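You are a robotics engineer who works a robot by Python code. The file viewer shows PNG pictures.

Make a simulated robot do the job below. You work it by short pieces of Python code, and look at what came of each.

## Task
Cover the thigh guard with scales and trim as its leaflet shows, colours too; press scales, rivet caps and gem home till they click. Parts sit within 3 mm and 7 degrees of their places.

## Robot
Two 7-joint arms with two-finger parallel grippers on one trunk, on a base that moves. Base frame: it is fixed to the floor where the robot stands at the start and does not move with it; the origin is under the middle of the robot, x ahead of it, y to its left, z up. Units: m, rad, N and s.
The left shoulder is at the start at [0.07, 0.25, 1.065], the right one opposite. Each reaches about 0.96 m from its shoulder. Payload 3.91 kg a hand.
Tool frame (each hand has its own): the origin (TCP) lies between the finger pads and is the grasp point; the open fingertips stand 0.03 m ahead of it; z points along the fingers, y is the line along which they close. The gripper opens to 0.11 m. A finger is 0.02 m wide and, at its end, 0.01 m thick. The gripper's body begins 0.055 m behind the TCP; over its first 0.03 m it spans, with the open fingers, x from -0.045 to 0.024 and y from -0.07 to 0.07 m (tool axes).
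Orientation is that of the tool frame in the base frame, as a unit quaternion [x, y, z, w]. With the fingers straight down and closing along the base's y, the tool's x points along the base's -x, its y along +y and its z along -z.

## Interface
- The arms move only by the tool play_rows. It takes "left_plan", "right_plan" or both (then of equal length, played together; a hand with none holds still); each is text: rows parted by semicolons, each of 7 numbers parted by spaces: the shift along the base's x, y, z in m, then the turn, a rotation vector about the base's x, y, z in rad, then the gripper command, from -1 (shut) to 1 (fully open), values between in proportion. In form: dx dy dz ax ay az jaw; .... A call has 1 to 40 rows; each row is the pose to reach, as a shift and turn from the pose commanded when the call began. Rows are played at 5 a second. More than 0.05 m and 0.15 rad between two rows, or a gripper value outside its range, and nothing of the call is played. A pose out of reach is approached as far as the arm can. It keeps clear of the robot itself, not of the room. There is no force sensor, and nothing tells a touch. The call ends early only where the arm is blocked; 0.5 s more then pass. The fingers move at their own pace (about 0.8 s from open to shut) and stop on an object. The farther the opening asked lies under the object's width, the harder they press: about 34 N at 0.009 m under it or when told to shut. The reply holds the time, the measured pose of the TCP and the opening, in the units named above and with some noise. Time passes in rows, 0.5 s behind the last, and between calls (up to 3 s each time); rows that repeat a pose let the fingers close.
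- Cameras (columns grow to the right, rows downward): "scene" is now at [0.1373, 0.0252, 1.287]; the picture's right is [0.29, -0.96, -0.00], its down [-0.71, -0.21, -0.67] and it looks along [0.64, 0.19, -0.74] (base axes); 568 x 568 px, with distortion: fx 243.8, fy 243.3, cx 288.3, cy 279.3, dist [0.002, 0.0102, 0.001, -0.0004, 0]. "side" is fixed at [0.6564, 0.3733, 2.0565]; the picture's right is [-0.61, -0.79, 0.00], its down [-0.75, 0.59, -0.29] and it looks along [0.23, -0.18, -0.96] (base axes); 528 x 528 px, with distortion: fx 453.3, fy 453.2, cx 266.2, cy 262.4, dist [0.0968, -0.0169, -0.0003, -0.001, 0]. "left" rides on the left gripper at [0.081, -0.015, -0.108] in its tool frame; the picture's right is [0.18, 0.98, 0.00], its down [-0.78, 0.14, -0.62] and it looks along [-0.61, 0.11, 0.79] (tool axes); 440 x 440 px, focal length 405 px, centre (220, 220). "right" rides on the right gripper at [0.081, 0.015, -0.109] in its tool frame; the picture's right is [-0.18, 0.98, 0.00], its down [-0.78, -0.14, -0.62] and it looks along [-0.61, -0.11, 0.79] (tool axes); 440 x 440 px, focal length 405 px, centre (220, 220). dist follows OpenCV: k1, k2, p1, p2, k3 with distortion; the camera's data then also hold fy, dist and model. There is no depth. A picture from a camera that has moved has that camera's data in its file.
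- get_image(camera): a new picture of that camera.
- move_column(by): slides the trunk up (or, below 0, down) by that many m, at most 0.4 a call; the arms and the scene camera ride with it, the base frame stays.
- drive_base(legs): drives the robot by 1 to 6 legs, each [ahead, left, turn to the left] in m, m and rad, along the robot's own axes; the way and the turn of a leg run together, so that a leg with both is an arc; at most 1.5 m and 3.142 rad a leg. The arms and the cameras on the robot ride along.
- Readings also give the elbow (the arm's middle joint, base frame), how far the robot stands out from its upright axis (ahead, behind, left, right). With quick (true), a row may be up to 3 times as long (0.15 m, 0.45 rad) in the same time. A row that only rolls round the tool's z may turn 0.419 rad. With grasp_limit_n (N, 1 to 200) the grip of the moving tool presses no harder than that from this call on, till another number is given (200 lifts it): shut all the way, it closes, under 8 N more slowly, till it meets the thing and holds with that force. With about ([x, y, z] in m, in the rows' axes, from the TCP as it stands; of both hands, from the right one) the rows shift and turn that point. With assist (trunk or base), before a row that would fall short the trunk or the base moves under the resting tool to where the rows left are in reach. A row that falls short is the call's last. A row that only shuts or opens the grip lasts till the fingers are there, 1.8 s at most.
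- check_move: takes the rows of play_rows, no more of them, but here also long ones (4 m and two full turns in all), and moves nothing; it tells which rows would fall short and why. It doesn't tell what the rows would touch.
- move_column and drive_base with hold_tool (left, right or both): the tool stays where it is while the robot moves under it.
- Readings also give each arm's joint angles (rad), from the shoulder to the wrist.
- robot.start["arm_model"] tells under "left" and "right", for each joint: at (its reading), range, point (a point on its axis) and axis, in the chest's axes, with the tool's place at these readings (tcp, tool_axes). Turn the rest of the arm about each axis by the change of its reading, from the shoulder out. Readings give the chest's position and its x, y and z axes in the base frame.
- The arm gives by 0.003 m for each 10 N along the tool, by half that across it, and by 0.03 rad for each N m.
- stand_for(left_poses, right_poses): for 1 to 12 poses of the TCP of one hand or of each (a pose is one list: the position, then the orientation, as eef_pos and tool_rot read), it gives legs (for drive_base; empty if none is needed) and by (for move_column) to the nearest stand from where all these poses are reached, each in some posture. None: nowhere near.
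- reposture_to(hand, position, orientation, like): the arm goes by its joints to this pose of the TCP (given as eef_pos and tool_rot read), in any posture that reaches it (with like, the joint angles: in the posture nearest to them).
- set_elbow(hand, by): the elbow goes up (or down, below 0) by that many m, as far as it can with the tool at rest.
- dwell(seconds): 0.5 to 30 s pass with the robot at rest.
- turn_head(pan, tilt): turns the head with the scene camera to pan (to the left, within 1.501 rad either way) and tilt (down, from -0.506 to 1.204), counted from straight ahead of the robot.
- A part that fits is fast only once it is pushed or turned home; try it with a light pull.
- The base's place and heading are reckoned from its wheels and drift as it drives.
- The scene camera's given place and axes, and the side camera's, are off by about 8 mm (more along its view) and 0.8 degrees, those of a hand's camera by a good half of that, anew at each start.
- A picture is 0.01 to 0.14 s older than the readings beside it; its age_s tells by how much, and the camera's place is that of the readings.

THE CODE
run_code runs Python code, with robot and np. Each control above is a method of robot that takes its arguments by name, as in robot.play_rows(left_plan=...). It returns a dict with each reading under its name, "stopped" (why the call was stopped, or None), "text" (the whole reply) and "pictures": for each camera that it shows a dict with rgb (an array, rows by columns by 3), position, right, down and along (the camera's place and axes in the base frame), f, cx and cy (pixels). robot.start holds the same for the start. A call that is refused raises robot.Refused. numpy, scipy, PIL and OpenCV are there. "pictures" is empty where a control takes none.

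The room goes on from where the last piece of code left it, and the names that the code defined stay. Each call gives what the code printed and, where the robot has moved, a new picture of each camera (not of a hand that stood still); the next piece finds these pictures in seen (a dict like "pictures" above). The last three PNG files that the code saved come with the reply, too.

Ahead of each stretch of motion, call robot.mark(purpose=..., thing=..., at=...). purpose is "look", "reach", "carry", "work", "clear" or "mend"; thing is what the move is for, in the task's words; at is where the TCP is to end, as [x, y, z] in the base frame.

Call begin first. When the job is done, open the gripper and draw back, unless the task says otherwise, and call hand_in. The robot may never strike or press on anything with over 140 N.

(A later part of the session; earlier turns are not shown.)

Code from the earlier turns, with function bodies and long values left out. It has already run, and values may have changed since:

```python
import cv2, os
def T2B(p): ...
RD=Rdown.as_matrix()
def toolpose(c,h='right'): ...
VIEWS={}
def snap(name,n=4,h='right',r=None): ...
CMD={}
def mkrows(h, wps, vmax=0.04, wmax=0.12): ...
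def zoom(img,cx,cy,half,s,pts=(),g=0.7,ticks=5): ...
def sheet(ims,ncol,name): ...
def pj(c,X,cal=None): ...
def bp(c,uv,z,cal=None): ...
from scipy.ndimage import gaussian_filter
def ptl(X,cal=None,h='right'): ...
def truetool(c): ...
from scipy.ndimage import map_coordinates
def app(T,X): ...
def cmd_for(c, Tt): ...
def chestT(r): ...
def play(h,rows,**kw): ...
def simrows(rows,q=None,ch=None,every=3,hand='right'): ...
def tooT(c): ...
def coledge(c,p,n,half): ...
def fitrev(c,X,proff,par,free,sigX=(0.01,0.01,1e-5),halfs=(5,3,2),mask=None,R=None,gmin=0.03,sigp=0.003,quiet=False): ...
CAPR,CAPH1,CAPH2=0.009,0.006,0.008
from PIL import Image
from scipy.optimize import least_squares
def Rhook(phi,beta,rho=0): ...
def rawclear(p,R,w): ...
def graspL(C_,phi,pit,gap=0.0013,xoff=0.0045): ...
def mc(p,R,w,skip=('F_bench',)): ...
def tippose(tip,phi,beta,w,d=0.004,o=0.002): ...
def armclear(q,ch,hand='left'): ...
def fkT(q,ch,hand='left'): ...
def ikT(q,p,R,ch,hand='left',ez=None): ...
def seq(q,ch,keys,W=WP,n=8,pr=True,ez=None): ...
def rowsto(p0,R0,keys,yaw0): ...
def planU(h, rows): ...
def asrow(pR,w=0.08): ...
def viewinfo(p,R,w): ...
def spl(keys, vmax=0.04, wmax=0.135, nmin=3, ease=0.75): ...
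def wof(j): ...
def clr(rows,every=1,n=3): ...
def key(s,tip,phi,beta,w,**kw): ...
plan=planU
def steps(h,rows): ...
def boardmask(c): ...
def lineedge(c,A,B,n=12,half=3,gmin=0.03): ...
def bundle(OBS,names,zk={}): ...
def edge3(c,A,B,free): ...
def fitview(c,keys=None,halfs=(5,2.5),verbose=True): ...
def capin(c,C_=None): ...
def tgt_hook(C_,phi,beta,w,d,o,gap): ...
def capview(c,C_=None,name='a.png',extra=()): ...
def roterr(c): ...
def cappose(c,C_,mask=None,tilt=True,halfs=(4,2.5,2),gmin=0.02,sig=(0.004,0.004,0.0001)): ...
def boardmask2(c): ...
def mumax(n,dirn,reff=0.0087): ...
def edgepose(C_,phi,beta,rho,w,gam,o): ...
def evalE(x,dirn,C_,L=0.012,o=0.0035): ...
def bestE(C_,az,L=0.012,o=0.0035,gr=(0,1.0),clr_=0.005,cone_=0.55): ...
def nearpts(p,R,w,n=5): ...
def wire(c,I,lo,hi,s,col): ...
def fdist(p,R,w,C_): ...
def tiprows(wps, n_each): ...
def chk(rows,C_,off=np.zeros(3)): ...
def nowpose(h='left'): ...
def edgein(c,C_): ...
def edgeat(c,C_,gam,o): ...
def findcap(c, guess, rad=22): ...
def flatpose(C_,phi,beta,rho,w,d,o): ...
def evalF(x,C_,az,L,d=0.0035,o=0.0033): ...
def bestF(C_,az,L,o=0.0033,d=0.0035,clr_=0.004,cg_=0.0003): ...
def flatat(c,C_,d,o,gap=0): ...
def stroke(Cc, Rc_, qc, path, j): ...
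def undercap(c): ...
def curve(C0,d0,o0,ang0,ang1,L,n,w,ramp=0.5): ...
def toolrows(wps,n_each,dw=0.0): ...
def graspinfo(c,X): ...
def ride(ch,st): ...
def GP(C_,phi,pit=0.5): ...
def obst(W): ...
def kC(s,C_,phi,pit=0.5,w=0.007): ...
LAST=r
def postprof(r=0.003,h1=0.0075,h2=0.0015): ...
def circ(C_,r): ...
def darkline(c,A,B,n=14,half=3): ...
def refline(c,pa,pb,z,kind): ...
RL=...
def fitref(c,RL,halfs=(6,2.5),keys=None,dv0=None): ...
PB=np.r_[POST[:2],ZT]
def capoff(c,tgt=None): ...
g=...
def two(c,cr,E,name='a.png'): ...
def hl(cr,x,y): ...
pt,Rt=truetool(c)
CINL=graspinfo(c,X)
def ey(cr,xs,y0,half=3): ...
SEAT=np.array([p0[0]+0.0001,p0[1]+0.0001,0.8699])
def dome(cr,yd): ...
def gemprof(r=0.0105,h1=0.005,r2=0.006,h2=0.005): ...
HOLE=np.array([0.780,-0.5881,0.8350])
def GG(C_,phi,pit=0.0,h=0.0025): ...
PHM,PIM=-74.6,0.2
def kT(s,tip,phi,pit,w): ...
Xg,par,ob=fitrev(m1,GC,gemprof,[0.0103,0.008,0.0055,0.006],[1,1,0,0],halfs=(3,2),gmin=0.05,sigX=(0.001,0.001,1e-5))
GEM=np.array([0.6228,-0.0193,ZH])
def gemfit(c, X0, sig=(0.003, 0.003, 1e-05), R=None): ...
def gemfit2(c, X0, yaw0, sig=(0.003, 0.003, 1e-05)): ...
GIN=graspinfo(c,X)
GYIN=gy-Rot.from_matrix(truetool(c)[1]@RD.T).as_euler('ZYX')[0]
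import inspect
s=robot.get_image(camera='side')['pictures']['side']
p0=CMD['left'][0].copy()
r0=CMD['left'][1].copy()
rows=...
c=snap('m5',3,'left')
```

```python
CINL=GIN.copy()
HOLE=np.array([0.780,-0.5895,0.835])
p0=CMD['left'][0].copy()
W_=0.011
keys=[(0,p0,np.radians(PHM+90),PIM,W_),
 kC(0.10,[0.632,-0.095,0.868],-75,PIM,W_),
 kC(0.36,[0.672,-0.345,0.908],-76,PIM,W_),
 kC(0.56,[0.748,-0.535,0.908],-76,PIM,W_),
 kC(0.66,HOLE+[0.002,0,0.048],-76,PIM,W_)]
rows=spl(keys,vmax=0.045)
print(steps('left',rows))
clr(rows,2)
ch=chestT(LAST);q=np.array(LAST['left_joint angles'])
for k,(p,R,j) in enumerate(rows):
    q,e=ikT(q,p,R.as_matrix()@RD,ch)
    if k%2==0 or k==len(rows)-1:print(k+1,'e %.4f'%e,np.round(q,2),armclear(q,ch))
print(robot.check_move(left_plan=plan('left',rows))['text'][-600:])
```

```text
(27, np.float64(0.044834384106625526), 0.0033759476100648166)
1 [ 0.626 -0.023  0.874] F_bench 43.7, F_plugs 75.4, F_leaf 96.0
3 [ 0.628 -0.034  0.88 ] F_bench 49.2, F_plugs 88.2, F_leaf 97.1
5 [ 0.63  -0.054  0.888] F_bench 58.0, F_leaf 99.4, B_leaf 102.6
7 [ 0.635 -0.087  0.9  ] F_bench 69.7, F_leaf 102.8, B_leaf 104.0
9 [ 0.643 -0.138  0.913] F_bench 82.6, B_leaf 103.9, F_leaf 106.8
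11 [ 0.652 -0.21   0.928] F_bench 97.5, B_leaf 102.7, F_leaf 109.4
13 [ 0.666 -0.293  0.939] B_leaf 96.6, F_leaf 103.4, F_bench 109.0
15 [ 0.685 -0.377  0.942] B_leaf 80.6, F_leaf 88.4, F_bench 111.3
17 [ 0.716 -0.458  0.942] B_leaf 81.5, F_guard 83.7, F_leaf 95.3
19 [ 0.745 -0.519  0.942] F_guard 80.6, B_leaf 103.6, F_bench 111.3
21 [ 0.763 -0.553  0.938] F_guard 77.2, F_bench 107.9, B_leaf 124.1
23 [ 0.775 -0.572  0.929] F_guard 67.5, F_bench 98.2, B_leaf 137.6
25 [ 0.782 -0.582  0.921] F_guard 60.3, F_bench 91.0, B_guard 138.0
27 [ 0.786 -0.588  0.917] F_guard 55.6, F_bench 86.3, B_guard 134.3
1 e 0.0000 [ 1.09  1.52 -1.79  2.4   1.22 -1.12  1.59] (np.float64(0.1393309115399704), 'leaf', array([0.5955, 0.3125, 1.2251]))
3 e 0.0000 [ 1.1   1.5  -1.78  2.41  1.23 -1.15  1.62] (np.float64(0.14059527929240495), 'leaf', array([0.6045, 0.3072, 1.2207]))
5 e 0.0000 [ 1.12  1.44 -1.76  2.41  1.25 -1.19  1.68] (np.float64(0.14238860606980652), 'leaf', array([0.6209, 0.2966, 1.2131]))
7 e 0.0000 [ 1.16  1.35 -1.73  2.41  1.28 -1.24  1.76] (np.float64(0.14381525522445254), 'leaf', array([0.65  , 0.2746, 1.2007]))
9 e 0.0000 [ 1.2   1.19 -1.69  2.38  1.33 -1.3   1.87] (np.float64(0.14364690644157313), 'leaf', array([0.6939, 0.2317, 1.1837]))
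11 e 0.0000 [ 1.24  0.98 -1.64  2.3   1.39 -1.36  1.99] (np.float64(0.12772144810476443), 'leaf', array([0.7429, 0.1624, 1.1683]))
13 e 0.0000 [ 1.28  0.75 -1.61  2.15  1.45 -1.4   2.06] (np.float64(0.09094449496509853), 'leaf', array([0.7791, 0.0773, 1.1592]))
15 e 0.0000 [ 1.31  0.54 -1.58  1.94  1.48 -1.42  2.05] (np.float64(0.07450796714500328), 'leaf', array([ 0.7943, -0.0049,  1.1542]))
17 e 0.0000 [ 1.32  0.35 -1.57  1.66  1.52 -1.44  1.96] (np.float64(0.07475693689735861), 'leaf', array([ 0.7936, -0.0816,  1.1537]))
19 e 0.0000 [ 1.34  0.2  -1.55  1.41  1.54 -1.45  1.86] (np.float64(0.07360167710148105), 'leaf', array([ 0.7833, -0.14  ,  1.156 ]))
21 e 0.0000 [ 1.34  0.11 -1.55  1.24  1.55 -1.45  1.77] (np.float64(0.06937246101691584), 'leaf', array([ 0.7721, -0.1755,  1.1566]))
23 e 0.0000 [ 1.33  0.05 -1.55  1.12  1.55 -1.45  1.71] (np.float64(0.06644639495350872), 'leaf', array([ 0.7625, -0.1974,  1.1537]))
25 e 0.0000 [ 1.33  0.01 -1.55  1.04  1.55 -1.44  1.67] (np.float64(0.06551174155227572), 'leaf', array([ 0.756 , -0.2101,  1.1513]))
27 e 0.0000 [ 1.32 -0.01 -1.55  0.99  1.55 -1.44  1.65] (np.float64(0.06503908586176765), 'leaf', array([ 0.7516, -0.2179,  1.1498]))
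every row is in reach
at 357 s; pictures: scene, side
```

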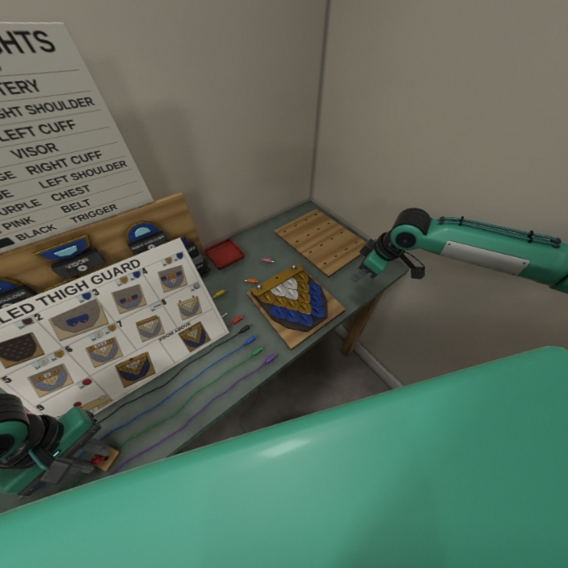

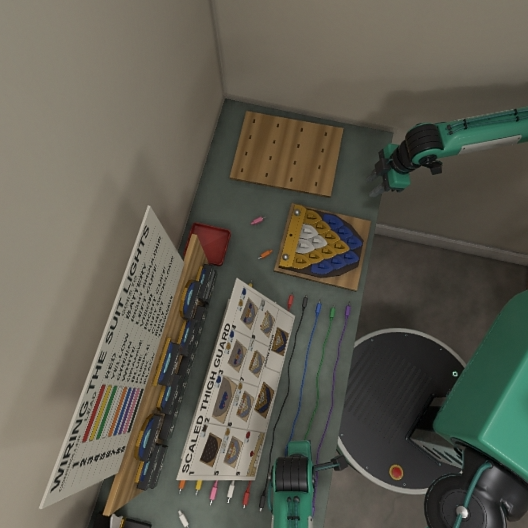

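```python
p,R,j=rows[-1];Rm=R.as_matrix()@RD
print(ptl(np.array([Rm.T@(HOLE-p),Rm.T@(HOLE+[0.004,0,0]-p)]),h='left'))
keys[-1]=kC(0.67,HOLE+[0.004,0,0.046],-76,PIM,W_)
rows=spl(keys,vmax=0.045)
p,R,j=rows[-1];Rm=R.as_matrix()@RD
print(ptl(np.array([Rm.T@(HOLE-p),Rm.T@(HOLE+[0.004,0,0]-p)]),h='left'),steps('left',rows))
r=play('left',rows)
c=snap('n1',6,'left');cr=snap('n1r',4,'right')
Image.fromarray(np.clip(c['rgbf'],0,255).astype(np.uint8)).resize((1320,1320),Image.BICUBIC).save('a.png')
Image.fromarray(np.clip(cr['rgbf'],0,255).astype(np.uint8)).resize((1320,1320),Image.BICUBIC).save('b.png')
```

```text
[[220.6661 128.5918]
 [217.575  135.4626]]
[[222.3621 126.0129]
 [219.2211 132.9862]] (28, np.float64(0.044315017905964), 0.003252169694985425)
t 363.7 stopped None T [ 0.7879 -0.5872  0.9122] w 0.0202 elbow [ 0.756 -0.214  1.154] q [ 1.34 -0.   -1.58  1.01  1.57 -1.42  1.66] chest z 1.2476
n1 tool [ 0.7897 -0.5859  0.9131] rot [-0.0218  0.1949  0.2449] cmd-meas [-1.471  -1.8269  1.6441] [-0.0026  0.0041 -0.0013]
n1r tool [ 0.5841 -0.7493  0.9376] rot [ 0.0555 -0.3524  0.3088] cmd-meas [-0.5628  0.4739  1.4592] [0.0012 0.0013 0.002 ]
at 364 s; pictures: scene, left, side, a.png, b.png
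```

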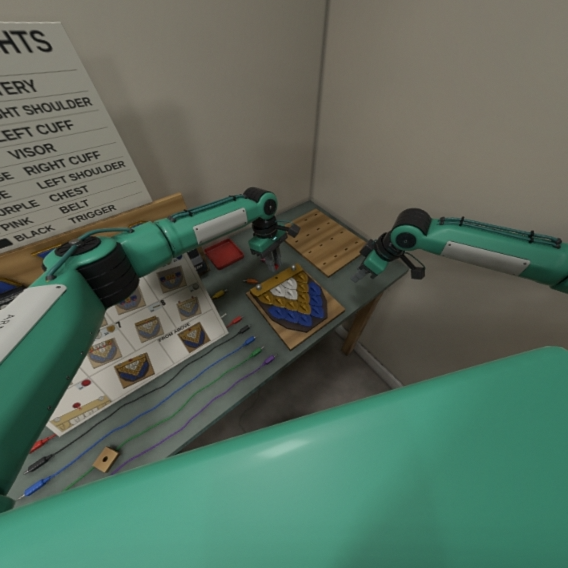

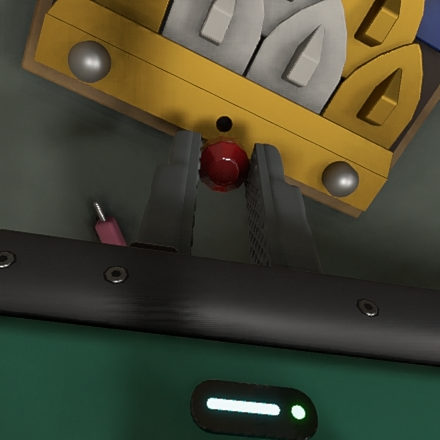

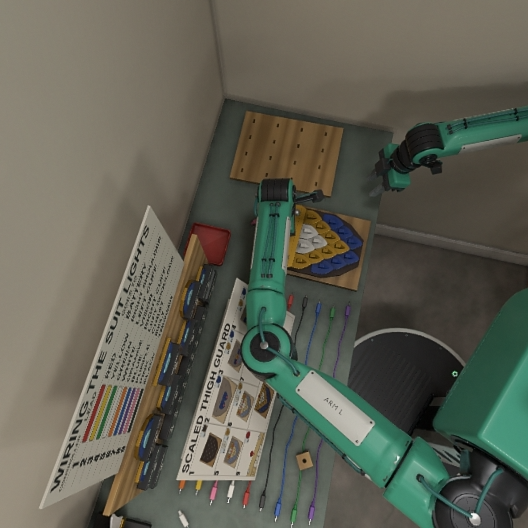

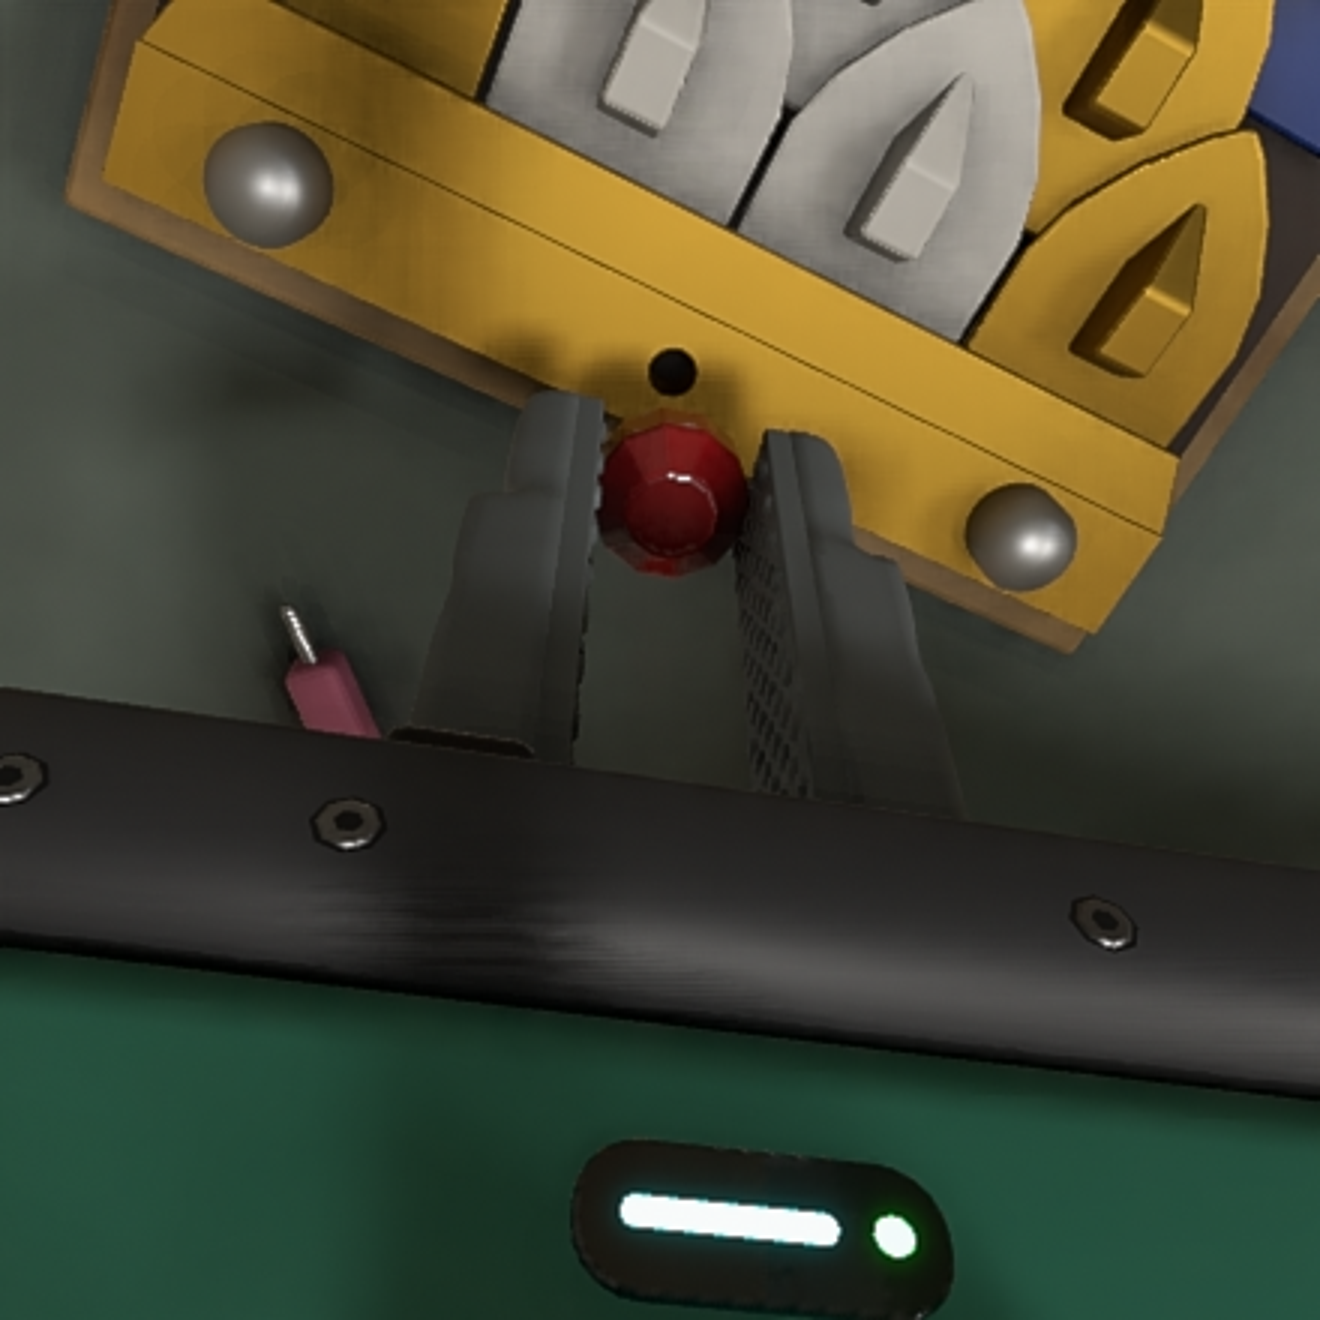

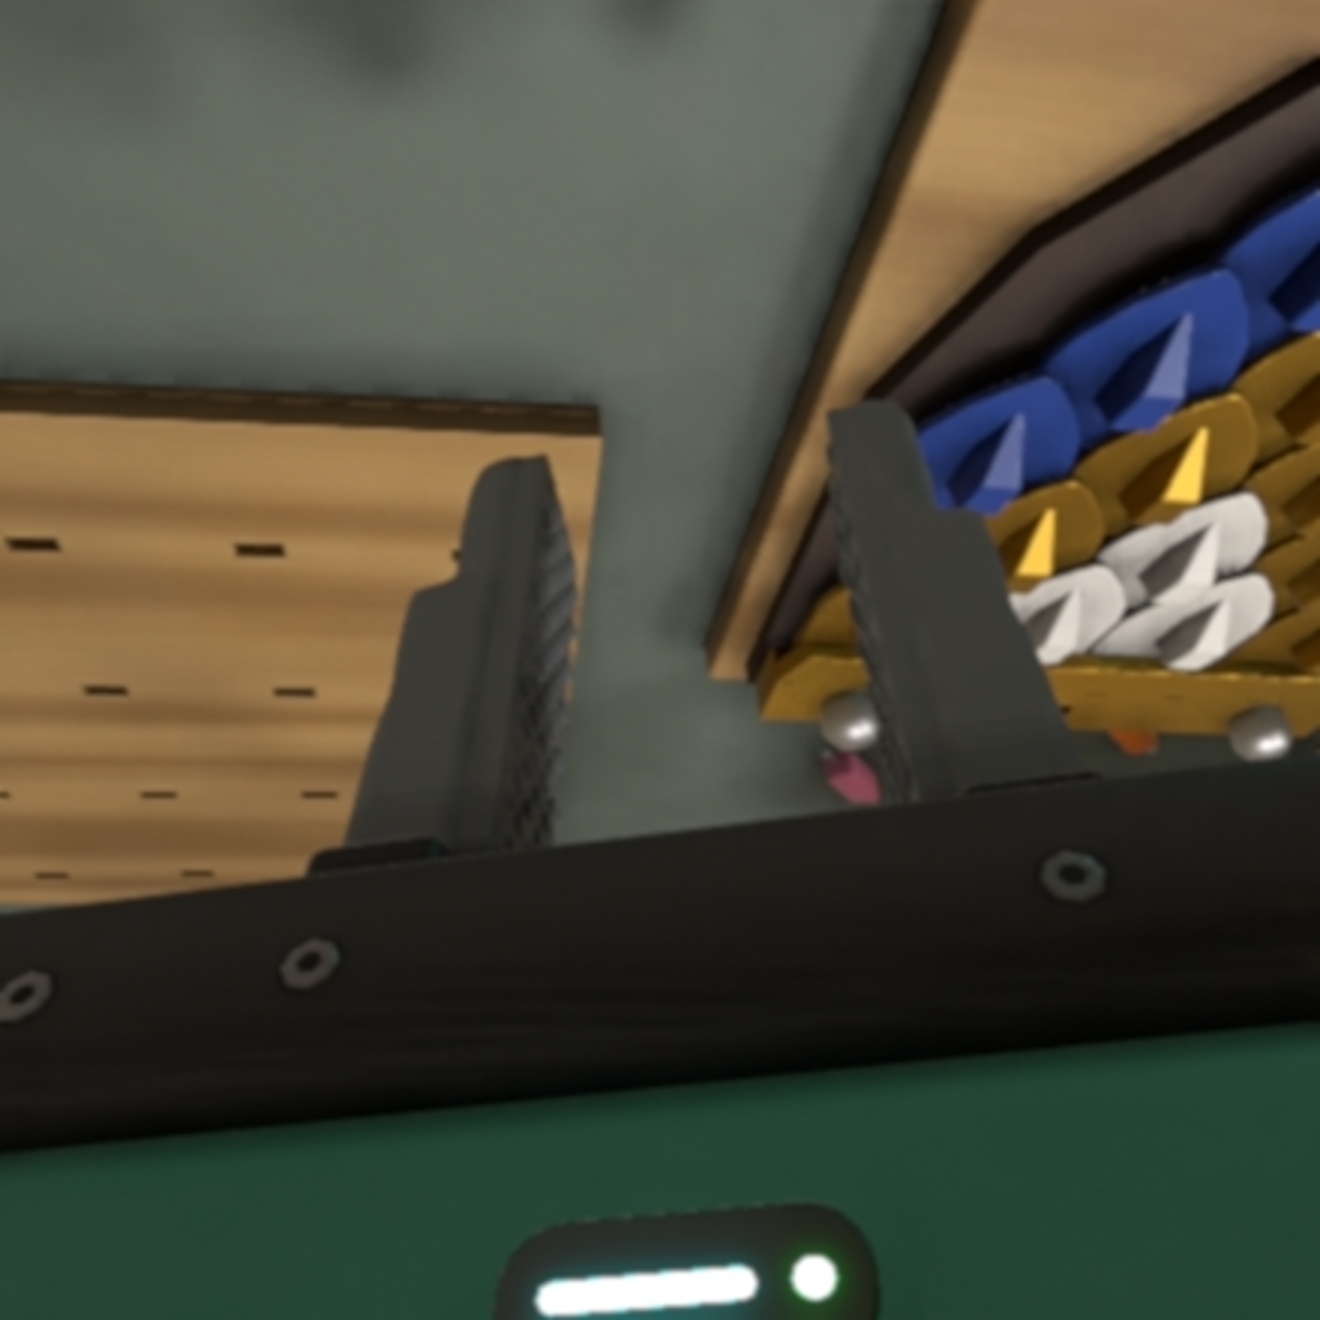

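```python
c=VIEWS['n1']
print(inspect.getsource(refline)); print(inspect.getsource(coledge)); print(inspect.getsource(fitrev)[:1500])
def holefit(c,X0,r0=0.004,half=3):
    X=np.array(X0,float);rr=r0
    for it in range(3):
        a=np.arange(32)*np.pi/16;P_=pj(c,X+rr*np.c_[np.cos(a),np.sin(a),0*a]);cen=P_.mean(0);ob=[]
        g=c['rgbf'][...,:2].mean(2)
        for p in P_:
            n=(p-cen)/np.linalg.norm(p-cen);s_=np.arange(-half,half+.01,0.1);pr=map_coordinates(g,[p[1]+s_*n[1],p[0]+s_*n[0]],order=1)
            lo,hi=pr[:8].mean(),pr[-8:].mean();k=np.where(pr>(lo+hi)/2)[0]
            if hi-lo>15 and len(k):ob.append(p+n*s_[k[0]])
        W=bp(c,np.array(ob),X[2]);s=least_squares(lambda x:np.linalg.norm(W[:,:2]-x[:2],axis=1)-x[2],[X[0],X[1],rr],x_scale=1e-3);X[:2]=s.x[:2];rr=s.x[2]
    print('hole',np.round(X,5),'r %.2f mad %.2f n %d'%(rr*1000,np.median(abs(s.fun))*1000,len(ob)));return X
X0=bp(c,np.array([[224,123.5]]),0.835)[0]
HOLE=holefit(c,X0)
for z in (0.833,0.835,0.837):
    K_=bp(c,np.array([[136,41],[103,181],[1096,633],[1160,534],[1178,457]])/3-1/3,z);print(z,np.round(K_,4),np.linalg.norm(K_[1]-K_[2]),np.linalg.norm(K_[0]-K_[3]))
Xg=app(tooT(c),GIN)[0];pt,Rt=truetool(c);print('gem base',Xg,'axis',)
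print(np.round(toolpose(c,'left')[1],4))
g=gemfit2(c,Xg,toolpose(c,'left')[1][2]+0*GYIN)
print('gem in tool',np.round(Rt.T@(g[0]-pt)*1000,2))
zoom(c['rgbf'],224,150,50,10,pts=list(g[2])+list(pj(c,HOLE+0.004*np.c_[np.cos(np.arange(12)*np.pi/6),np.sin(np.arange(12)*np.pi/6),np.zeros(12)]))).save('a.png')
```

```text
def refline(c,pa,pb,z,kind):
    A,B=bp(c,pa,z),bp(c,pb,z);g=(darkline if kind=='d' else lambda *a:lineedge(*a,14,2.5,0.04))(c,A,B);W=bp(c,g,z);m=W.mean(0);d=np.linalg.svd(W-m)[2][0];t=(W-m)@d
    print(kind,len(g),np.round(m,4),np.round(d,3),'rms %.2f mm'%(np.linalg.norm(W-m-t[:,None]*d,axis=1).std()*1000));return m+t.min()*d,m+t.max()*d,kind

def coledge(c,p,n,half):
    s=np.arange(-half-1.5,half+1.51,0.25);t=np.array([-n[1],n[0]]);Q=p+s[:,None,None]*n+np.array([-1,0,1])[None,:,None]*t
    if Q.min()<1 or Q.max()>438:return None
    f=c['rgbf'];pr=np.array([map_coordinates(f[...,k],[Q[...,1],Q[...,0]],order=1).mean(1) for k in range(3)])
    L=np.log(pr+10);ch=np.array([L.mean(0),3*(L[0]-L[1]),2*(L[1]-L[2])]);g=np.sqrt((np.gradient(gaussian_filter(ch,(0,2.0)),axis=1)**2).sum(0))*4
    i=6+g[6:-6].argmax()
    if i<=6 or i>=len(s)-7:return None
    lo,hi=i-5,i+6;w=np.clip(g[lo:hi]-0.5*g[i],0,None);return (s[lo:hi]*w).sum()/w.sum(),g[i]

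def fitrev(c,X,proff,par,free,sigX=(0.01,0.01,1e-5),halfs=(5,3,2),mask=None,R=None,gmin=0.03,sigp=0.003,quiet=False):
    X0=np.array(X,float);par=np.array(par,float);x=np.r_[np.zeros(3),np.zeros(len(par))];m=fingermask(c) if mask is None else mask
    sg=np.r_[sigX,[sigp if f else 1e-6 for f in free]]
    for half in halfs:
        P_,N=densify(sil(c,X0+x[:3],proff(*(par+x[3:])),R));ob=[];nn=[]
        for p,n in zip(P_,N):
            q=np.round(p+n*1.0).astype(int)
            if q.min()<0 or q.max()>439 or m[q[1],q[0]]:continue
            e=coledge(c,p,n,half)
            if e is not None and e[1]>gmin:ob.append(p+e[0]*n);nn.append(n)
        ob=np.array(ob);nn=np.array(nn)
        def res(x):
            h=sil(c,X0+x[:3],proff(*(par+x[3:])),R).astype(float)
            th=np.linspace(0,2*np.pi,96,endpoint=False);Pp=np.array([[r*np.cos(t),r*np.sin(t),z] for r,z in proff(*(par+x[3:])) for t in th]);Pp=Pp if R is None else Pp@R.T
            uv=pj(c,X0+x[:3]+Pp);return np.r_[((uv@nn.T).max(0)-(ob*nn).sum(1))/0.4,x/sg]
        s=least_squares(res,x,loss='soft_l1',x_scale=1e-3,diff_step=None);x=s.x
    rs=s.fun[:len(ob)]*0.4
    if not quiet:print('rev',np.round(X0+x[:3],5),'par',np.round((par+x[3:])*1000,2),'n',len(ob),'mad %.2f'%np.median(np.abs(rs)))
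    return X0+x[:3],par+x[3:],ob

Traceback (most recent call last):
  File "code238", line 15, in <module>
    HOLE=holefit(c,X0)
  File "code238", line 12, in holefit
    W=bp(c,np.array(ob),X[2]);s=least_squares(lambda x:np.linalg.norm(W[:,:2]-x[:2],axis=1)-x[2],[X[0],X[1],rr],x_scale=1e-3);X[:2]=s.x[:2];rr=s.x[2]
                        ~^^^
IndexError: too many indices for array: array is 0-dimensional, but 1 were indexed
at 364 s; pictures: none, as the robot has not moved
```

```python
X0=np.array(bp(c,np.array([224,123.5]),0.835)).reshape(3)
HOLE=holefit(c,X0)
for z in (0.833,0.835,0.837):
    K_=bp(c,np.array([[136,41],[103,181],[1096,633],[1160,534],[1178,457]])/3-1/3,z);print(z,np.round(K_,4),np.linalg.norm(K_[1]-K_[2]),np.linalg.norm(K_[0]-K_[3]))
Xg=app(tooT(c),GIN)[0];pt,Rt=truetool(c);print('gem base',Xg)
print(np.round(toolpose(c,'left')[1],4))
g=gemfit2(c,Xg,np.radians(-1))
print('gem in tool',np.round(Rt.T@(g[0]-pt)*1000,2))
zoom(c['rgbf'],224,150,50,10,pts=list(g[2])+list(pj(c,HOLE+0.004*np.c_[np.cos(np.arange(12)*np.pi/6),np.sin(np.arange(12)*np.pi/6),np.zeros(12)]))).save('a.png')
```

```text
hole [ 0.7801 -0.5874  0.835 ] r 4.15 mad 0.05 n 32
0.833 [[ 0.7676 -0.6832  0.833 ]
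 [ 0.7895 -0.6832  0.833 ]
 [ 0.7933 -0.491   0.833 ]
 [ 0.7712 -0.4913  0.833 ]
 [ 0.7574 -0.4969  0.833 ]] 0.19227771655309184 0.19192906938621174
0.835 [[ 0.7673 -0.6825  0.835 ]
 [ 0.789  -0.6826  0.835 ]
 [ 0.7928 -0.4921  0.835 ]
 [ 0.7709 -0.4925  0.835 ]
 [ 0.7572 -0.498   0.835 ]] 0.19045300845986446 0.1901076699411132
0.837 [[ 0.767  -0.6819  0.837 ]
 [ 0.7885 -0.6819  0.837 ]
 [ 0.7923 -0.4933  0.837 ]
 [ 0.7706 -0.4936  0.837 ]
 [ 0.7571 -0.4991  0.837 ]] 0.188628300366637 0.18828627049601457
gem base [ 0.7856 -0.5876  0.8793]
[-0.0218  0.1949  0.2449]
gem [ 0.7858 -0.5876  0.8793] yaw -1.3 r 10.80 n 20 mad 0.15
gem in tool [-2.39 -0.84 33.95]
at 364 s; pictures: a.png
```

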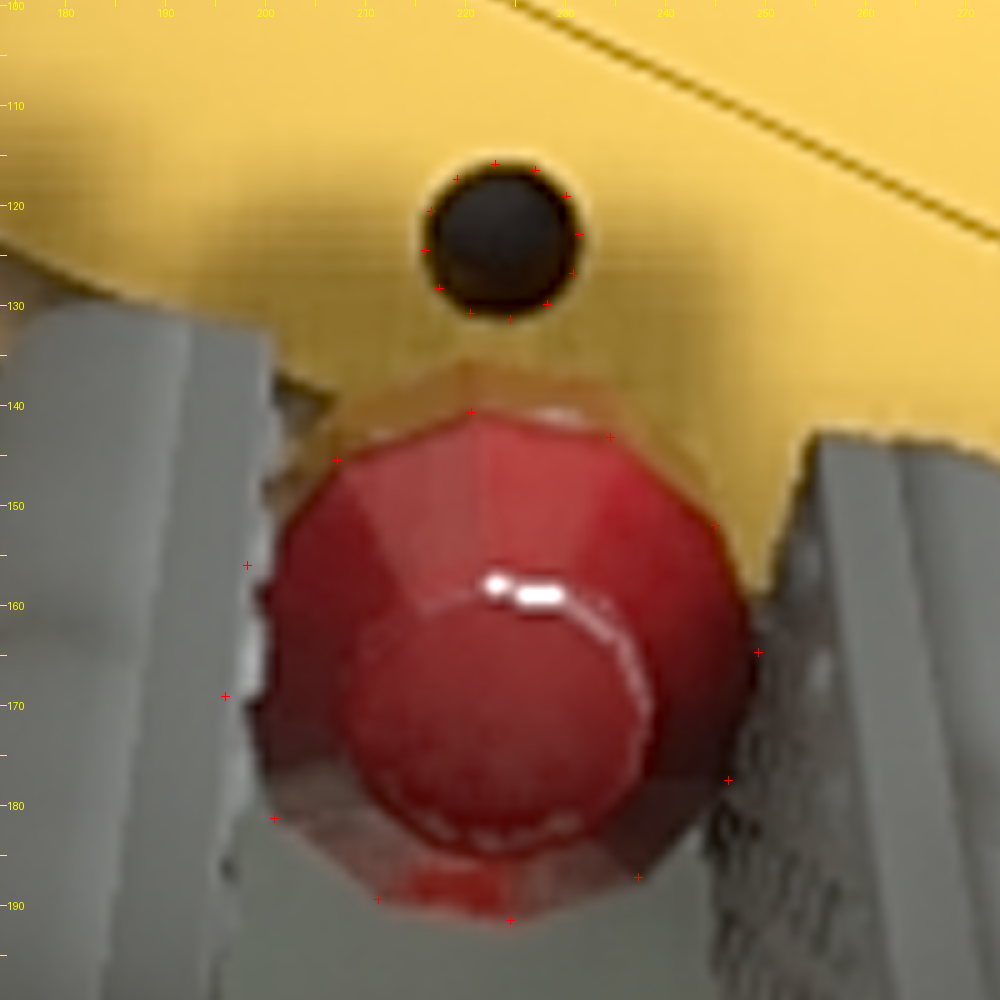

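```python
c=VIEWS['n1'];GIN=np.array([-0.0023,-0.0008,0.034]);CINL=GIN.copy()
ZTR=0.8352;HOLE=holefit(c,np.r_[HOLE[:2],ZTR])
px=lambda x,y:np.array([x,y])/3-1/3
RG={}
RG['g1']=refline(c,px(345,142),px(660,295),ZTR,'d')
RG['g2']=refline(c,px(700,314),px(1100,505),ZTR,'d')
RG['b1']=refline(c,px(300,270),px(490,357),ZTR,'e')
RG['b2']=refline(c,px(870,533),px(1070,622),ZTR,'e')
RG['f1']=refline(c,px(500,113),px(715,220),ZTR,'e')
RG['f2']=refline(c,px(745,237),px(945,338),ZTR,'e')
RG['gap']=refline(c,px(738,215),px(780,135),0.831,'d')
RG['gapR']=refline(c,px(487,88),px(510,15),0.831,'d')
RG['gapL']=refline(c,px(968,335),px(1018,255),0.831,'d')
RG['e1']=refline(c,px(133,52),px(106,170),ZTR,'e')
RG['e2']=refline(c,px(1155,542),px(1102,624),ZTR,'e')
print(CAPR,CAPH1,CAPH2)
cc=dict(c);fitref(cc,RG)
Tt=tooT(c).copy();Xg=app(Tt,GIN)[0]
tgt=HOLE+[0,0,0.0135]
# aim with the steady offset between command and true pose
Tt[:3,3]+=tgt-Xg
pc_,rc_=cmd_for(c,Tt);print(pc_,rc_,CMD['left'])
p0=CMD['left'][0].copy()
d=pc_-p0
rows=mkrows('left',[(p0+d*[0.3,0.3,0.12],rc_,-0.8,1),(p0+d*[0.75,0.75,0.42],rc_,-0.8,1),(p0+d*[1,1,0.75],rc_,-0.8,1),(p0+d*[1,1,0.95],rc_,-0.8,1),(pc_,rc_,-0.8,1)])
r=play('left',rows)
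c=snap('n2',6,'left');cr=snap('n2r',6,'right')
print('by encoders');capoff(c,HOLE)
fitref(c,RG);capoff(c,HOLE)
Image.fromarray(np.clip(c['rgbf'],0,255).astype(np.uint8)).resize((1320,1320),Image.BICUBIC).save('a.png')
zoom(cr['rgbf'],360,238,45,12).save('b.png')
```

```text
hole [ 0.7801 -0.5875  0.8352] r 4.14 mad 0.05 n 32
d 14 [ 0.7682 -0.6226  0.8352] [-0.022 -1.    -0.   ] rms 0.01 mm
d 14 [ 0.7698 -0.5476  0.8352] [0.022 1.    0.   ] rms 0.02 mm
e 14 [ 0.7904 -0.6338  0.8352] [-0.038 -0.999 -0.   ] rms 0.18 mm
e 14 [ 0.7925 -0.5204  0.8352] [-0.015 -1.    -0.   ] rms 0.39 mm
e 14 [ 0.7545 -0.6103  0.8352] [-0.019 -1.     0.   ] rms 0.01 mm
e 14 [ 0.7554 -0.5668  0.8352] [-0.019 -1.     0.   ] rms 0.01 mm
d 14 [ 0.7458 -0.5876  0.831 ] [-0.999  0.053 -0.   ] rms 0.01 mm
d 14 [ 0.7464 -0.6325  0.831 ] [-1.     0.006  0.   ] rms 0.01 mm
d 14 [ 0.7466 -0.5424  0.831 ] [-0.997  0.074  0.   ] rms 0.02 mm
e 14 [ 0.778  -0.683   0.8352] [ 1.    -0.003 -0.   ] rms 0.05 mm
e 14 [ 0.7816 -0.4919  0.8352] [ 1.    -0.027  0.   ] rms 0.02 mm
0.009 0.006 0.008
dv [ 0.01  0.03 -0.02 -0.18  0.08  0.5 ] {'g1': (14, 0.03), 'g2': (14, -0.11), 'b1': (14, -0.04), 'b2': (8, -0.5), 'f1': (14, 0.03), 'f2': (14, 0.08), 'gap': (14, -0.01), 'gapR': (12, -0.04), 'gapL': (14, -0.01), 'e1': (14, -0.02), 'e2': (14, 0.0)}
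[ 0.7826 -0.5875  0.8841] [-0.0244  0.199   0.2435] [array([ 0.7882, -0.5877,  0.9147]), array([-0.0244,  0.199 ,  0.2435]), -0.8]
t 365.2 stopped None T [ 0.7818 -0.588   0.8836] w 0.0202 elbow [ 0.751 -0.216  1.139] q [ 1.29 -0.02 -1.6   1.    1.54 -1.38  1.66] chest z 1.2476
n2 tool [ 0.7826 -0.5882  0.8833] rot [-0.0233  0.1948  0.2436] cmd-meas [0.0026 0.6623 0.8707] [-0.0011  0.0042 -0.0001]
n2r tool [ 0.584  -0.7493  0.9376] rot [ 0.0554 -0.3524  0.3089] cmd-meas [-0.4791  0.4129  1.4584] [0.0012 0.0013 0.0019]
by encoders
cap base minus seat [-1.46 -2.54 14.27]
dv [-0.54  2.58  0.23 -0.5   0.5  -0.9 ] {'g1': (14, 0.04), 'g2': (11, 0.18), 'b1': (14, -0.34), 'b2': (8, -0.48), 'f1': (14, 0.21), 'f2': (14, 0.14), 'gap': (14, -0.14), 'gapL': (14, -0.1), 'e1': (11, -0.16), 'e2': (14, -0.09)}
cap base minus seat [-2.06 -0.09 14.47]
at 365 s; pictures: scene, left, side, a.png, b.png
```

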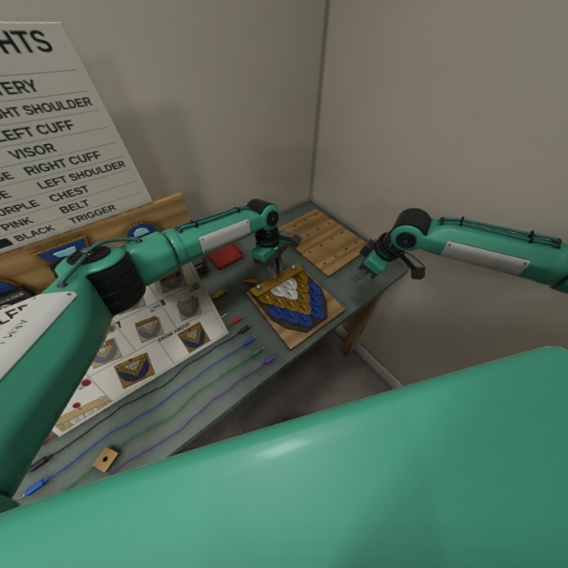

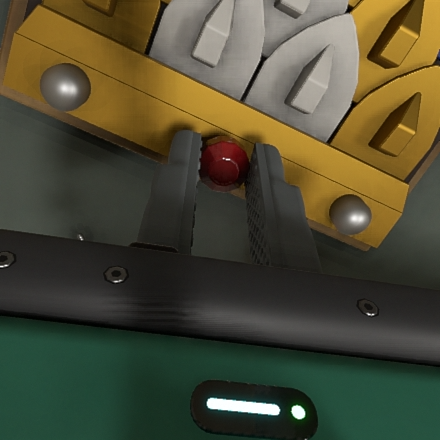

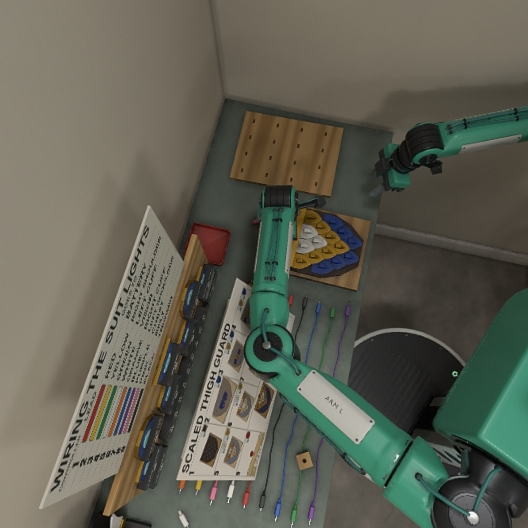

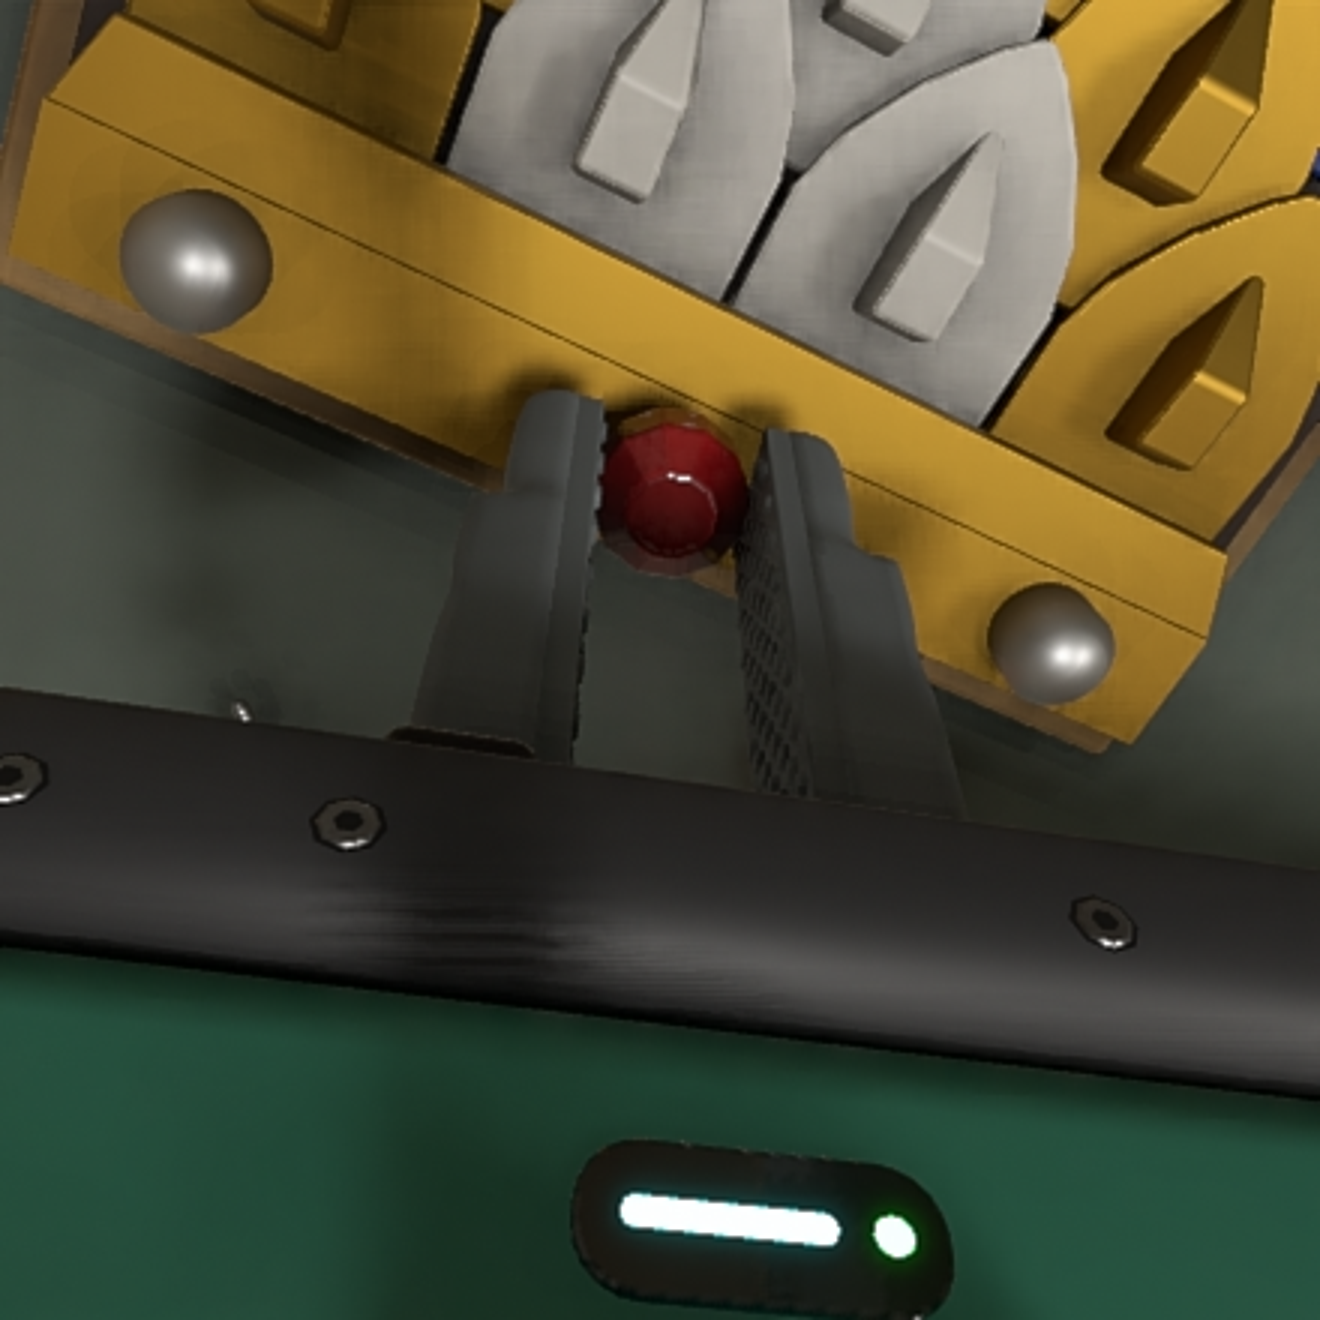

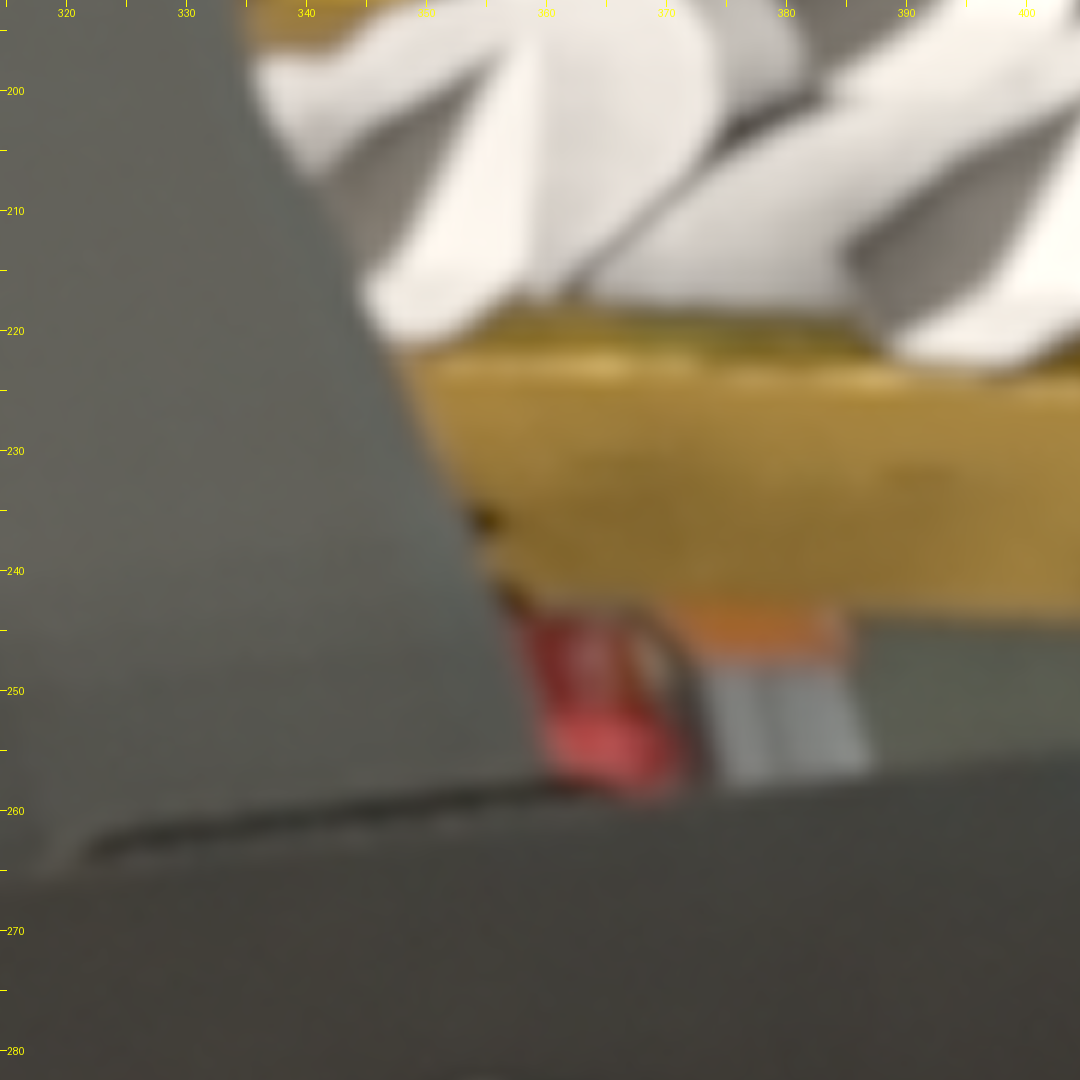

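```python
def capc(c,X0,h=0.006):
    return holefit2(c,X0)
def blobfit(c,p0,r0):
    # outline of the grey cap against the gold trim
    f=c['rgbf'];s=np.log(f[...,0]+6)-np.log(f[...,2]+6);p=np.array(p0,float);ob=[]
    for a in np.arange(48)*np.pi/24:
        n=np.array([np.cos(a),np.sin(a)]);s_=np.arange(r0-6,r0+6,0.1);pr=map_coordinates(s,[p[1]+s_*n[1],p[0]+s_*n[0]],order=1);g=np.gradient(gaussian_filter(pr,6));k=g.argmax()
        if 3<k<len(s_)-4:ob.append(p+n*s_[k])
    e=cv2.fitEllipse(np.array(ob,np.float32));return np.array(e[0]),e[1]
for nm,ps in (('n1',[((89,61),21),((340,179),18)]),('n2',[((65,87),24.5),((350,214),20.5)])):
    c=VIEWS[nm];o=[]
    for p,r_ in ps:
        e,ax=blobfit(c,p,r_);o.append(np.array(bp(c,e,ZTR+0.0055)).reshape(3));print(nm,e,ax,o[-1])
    print('mid',(o[0]+o[1])/2,'dist',np.linalg.norm(o[0]-o[1]),'hole',HOLE)
c=VIEWS['n2'];Xg=app(tooT(c),GIN)[0];g=gemfit2(c,Xg,np.radians(-1));print((g[0]-HOLE)*1000)
# gem's axis: tool pitch now against that at the grasp
for nm in('m3','m4','m5','n1','n2'):print(nm,np.round(truetool(VIEWS[nm])[1][2],4))
```

```text
n1 [89.2423 59.7976] (42.528079986572266, 44.47956466674805) [ 0.7772 -0.6576  0.8407]
n1 [341.0765 177.6065] (34.74058151245117, 37.573341369628906) [ 0.7798 -0.5184  0.8407]
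mid [ 0.7785 -0.588   0.8407] dist 0.13920983395856043 hole [ 0.7801 -0.5875  0.8352]
n2 [64.6423 85.5271] (48.51512908935547, 51.37092590332031) [ 0.7774 -0.6577  0.8407]
n2 [351.1612 214.0393] (40.33258819580078, 43.2580680847168) [ 0.7803 -0.5182  0.8407]
mid [ 0.7789 -0.588   0.8407] dist 0.1395675479185473 hole [ 0.7801 -0.5875  0.8352]
gem [ 0.7781 -0.5875  0.8497] yaw -1.0 r 10.84 n 20 mad 0.12
[-1.9321 -0.0481 14.4662]
m3 [ 0.2021  0.0016 -0.9794]
m4 [ 0.2021  0.0016 -0.9794]
m5 [ 0.1997  0.0016 -0.9799]
n1 [ 0.1943  0.0022 -0.9809]
n2 [ 0.1951  0.0002 -0.9808]
at 365 s; pictures: none, as the robot has not moved
```

```python
p0=CMD['left'][0].copy();r0=CMD['left'][1].copy()
rows=mkrows('left',[(p0+[0.0014,0,-0.0015],r0,-0.8,1),(p0+[0.0020,0,-0.0040],r0,-0.8,1)])
r=play('left',rows)
c=snap('n3',6,'left');cr=snap('n3r',6,'right')
print('by encoders');capoff(c,HOLE)
fitref(c,RG,dv0=VIEWS['n2']['dv']);capoff(c,HOLE)
g=gemfit2(c,app(tooT(c),GIN)[0],np.radians(-1));print((g[0]-HOLE)*1000)
sheet([zoom(c['rgbf'],224,160,50,9),zoom(cr['rgbf'],360,238,45,10)],2,'a.png')
```

```text
t 365.9 stopped None T [ 0.7839 -0.5879  0.8783] w 0.0202 elbow [ 0.748 -0.219  1.135] q [ 1.29 -0.02 -1.59  0.98  1.54 -1.38  1.64] chest z 1.2476
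n3 tool [ 0.7858 -0.5871  0.879 ] rot [-0.0202  0.1939  0.2443] cmd-meas [-1.136  -0.4147  1.1625] [-0.0042  0.0051 -0.0008]
n3r tool [ 0.584  -0.7495  0.9375] rot [ 0.0556 -0.3523  0.3089] cmd-meas [-0.5587  0.6069  1.5635] [0.0011 0.0012 0.0019]
by encoders
cap base minus seat [ 1.69 -1.35  9.98]
dv [-1.06  1.03 -0.01 -2.28  0.8  -0.27] {'g1': (14, -0.01), 'g2': (11, 0.11), 'b1': (14, -0.25), 'b2': (9, -0.39), 'f1': (14, 0.15), 'f2': (14, 0.08), 'gap': (14, -0.12), 'gapL': (14, -0.13), 'e1': (5, -0.44), 'e2': (14, -0.24)}
cap base minus seat [ 0.51 -0.71  9.87]
gem [ 0.7807 -0.5881  0.8451] yaw -0.8 r 10.85 n 20 mad 0.15
[ 0.6794 -0.633   9.8667]
at 366 s; pictures: scene, left, side, a.png
```

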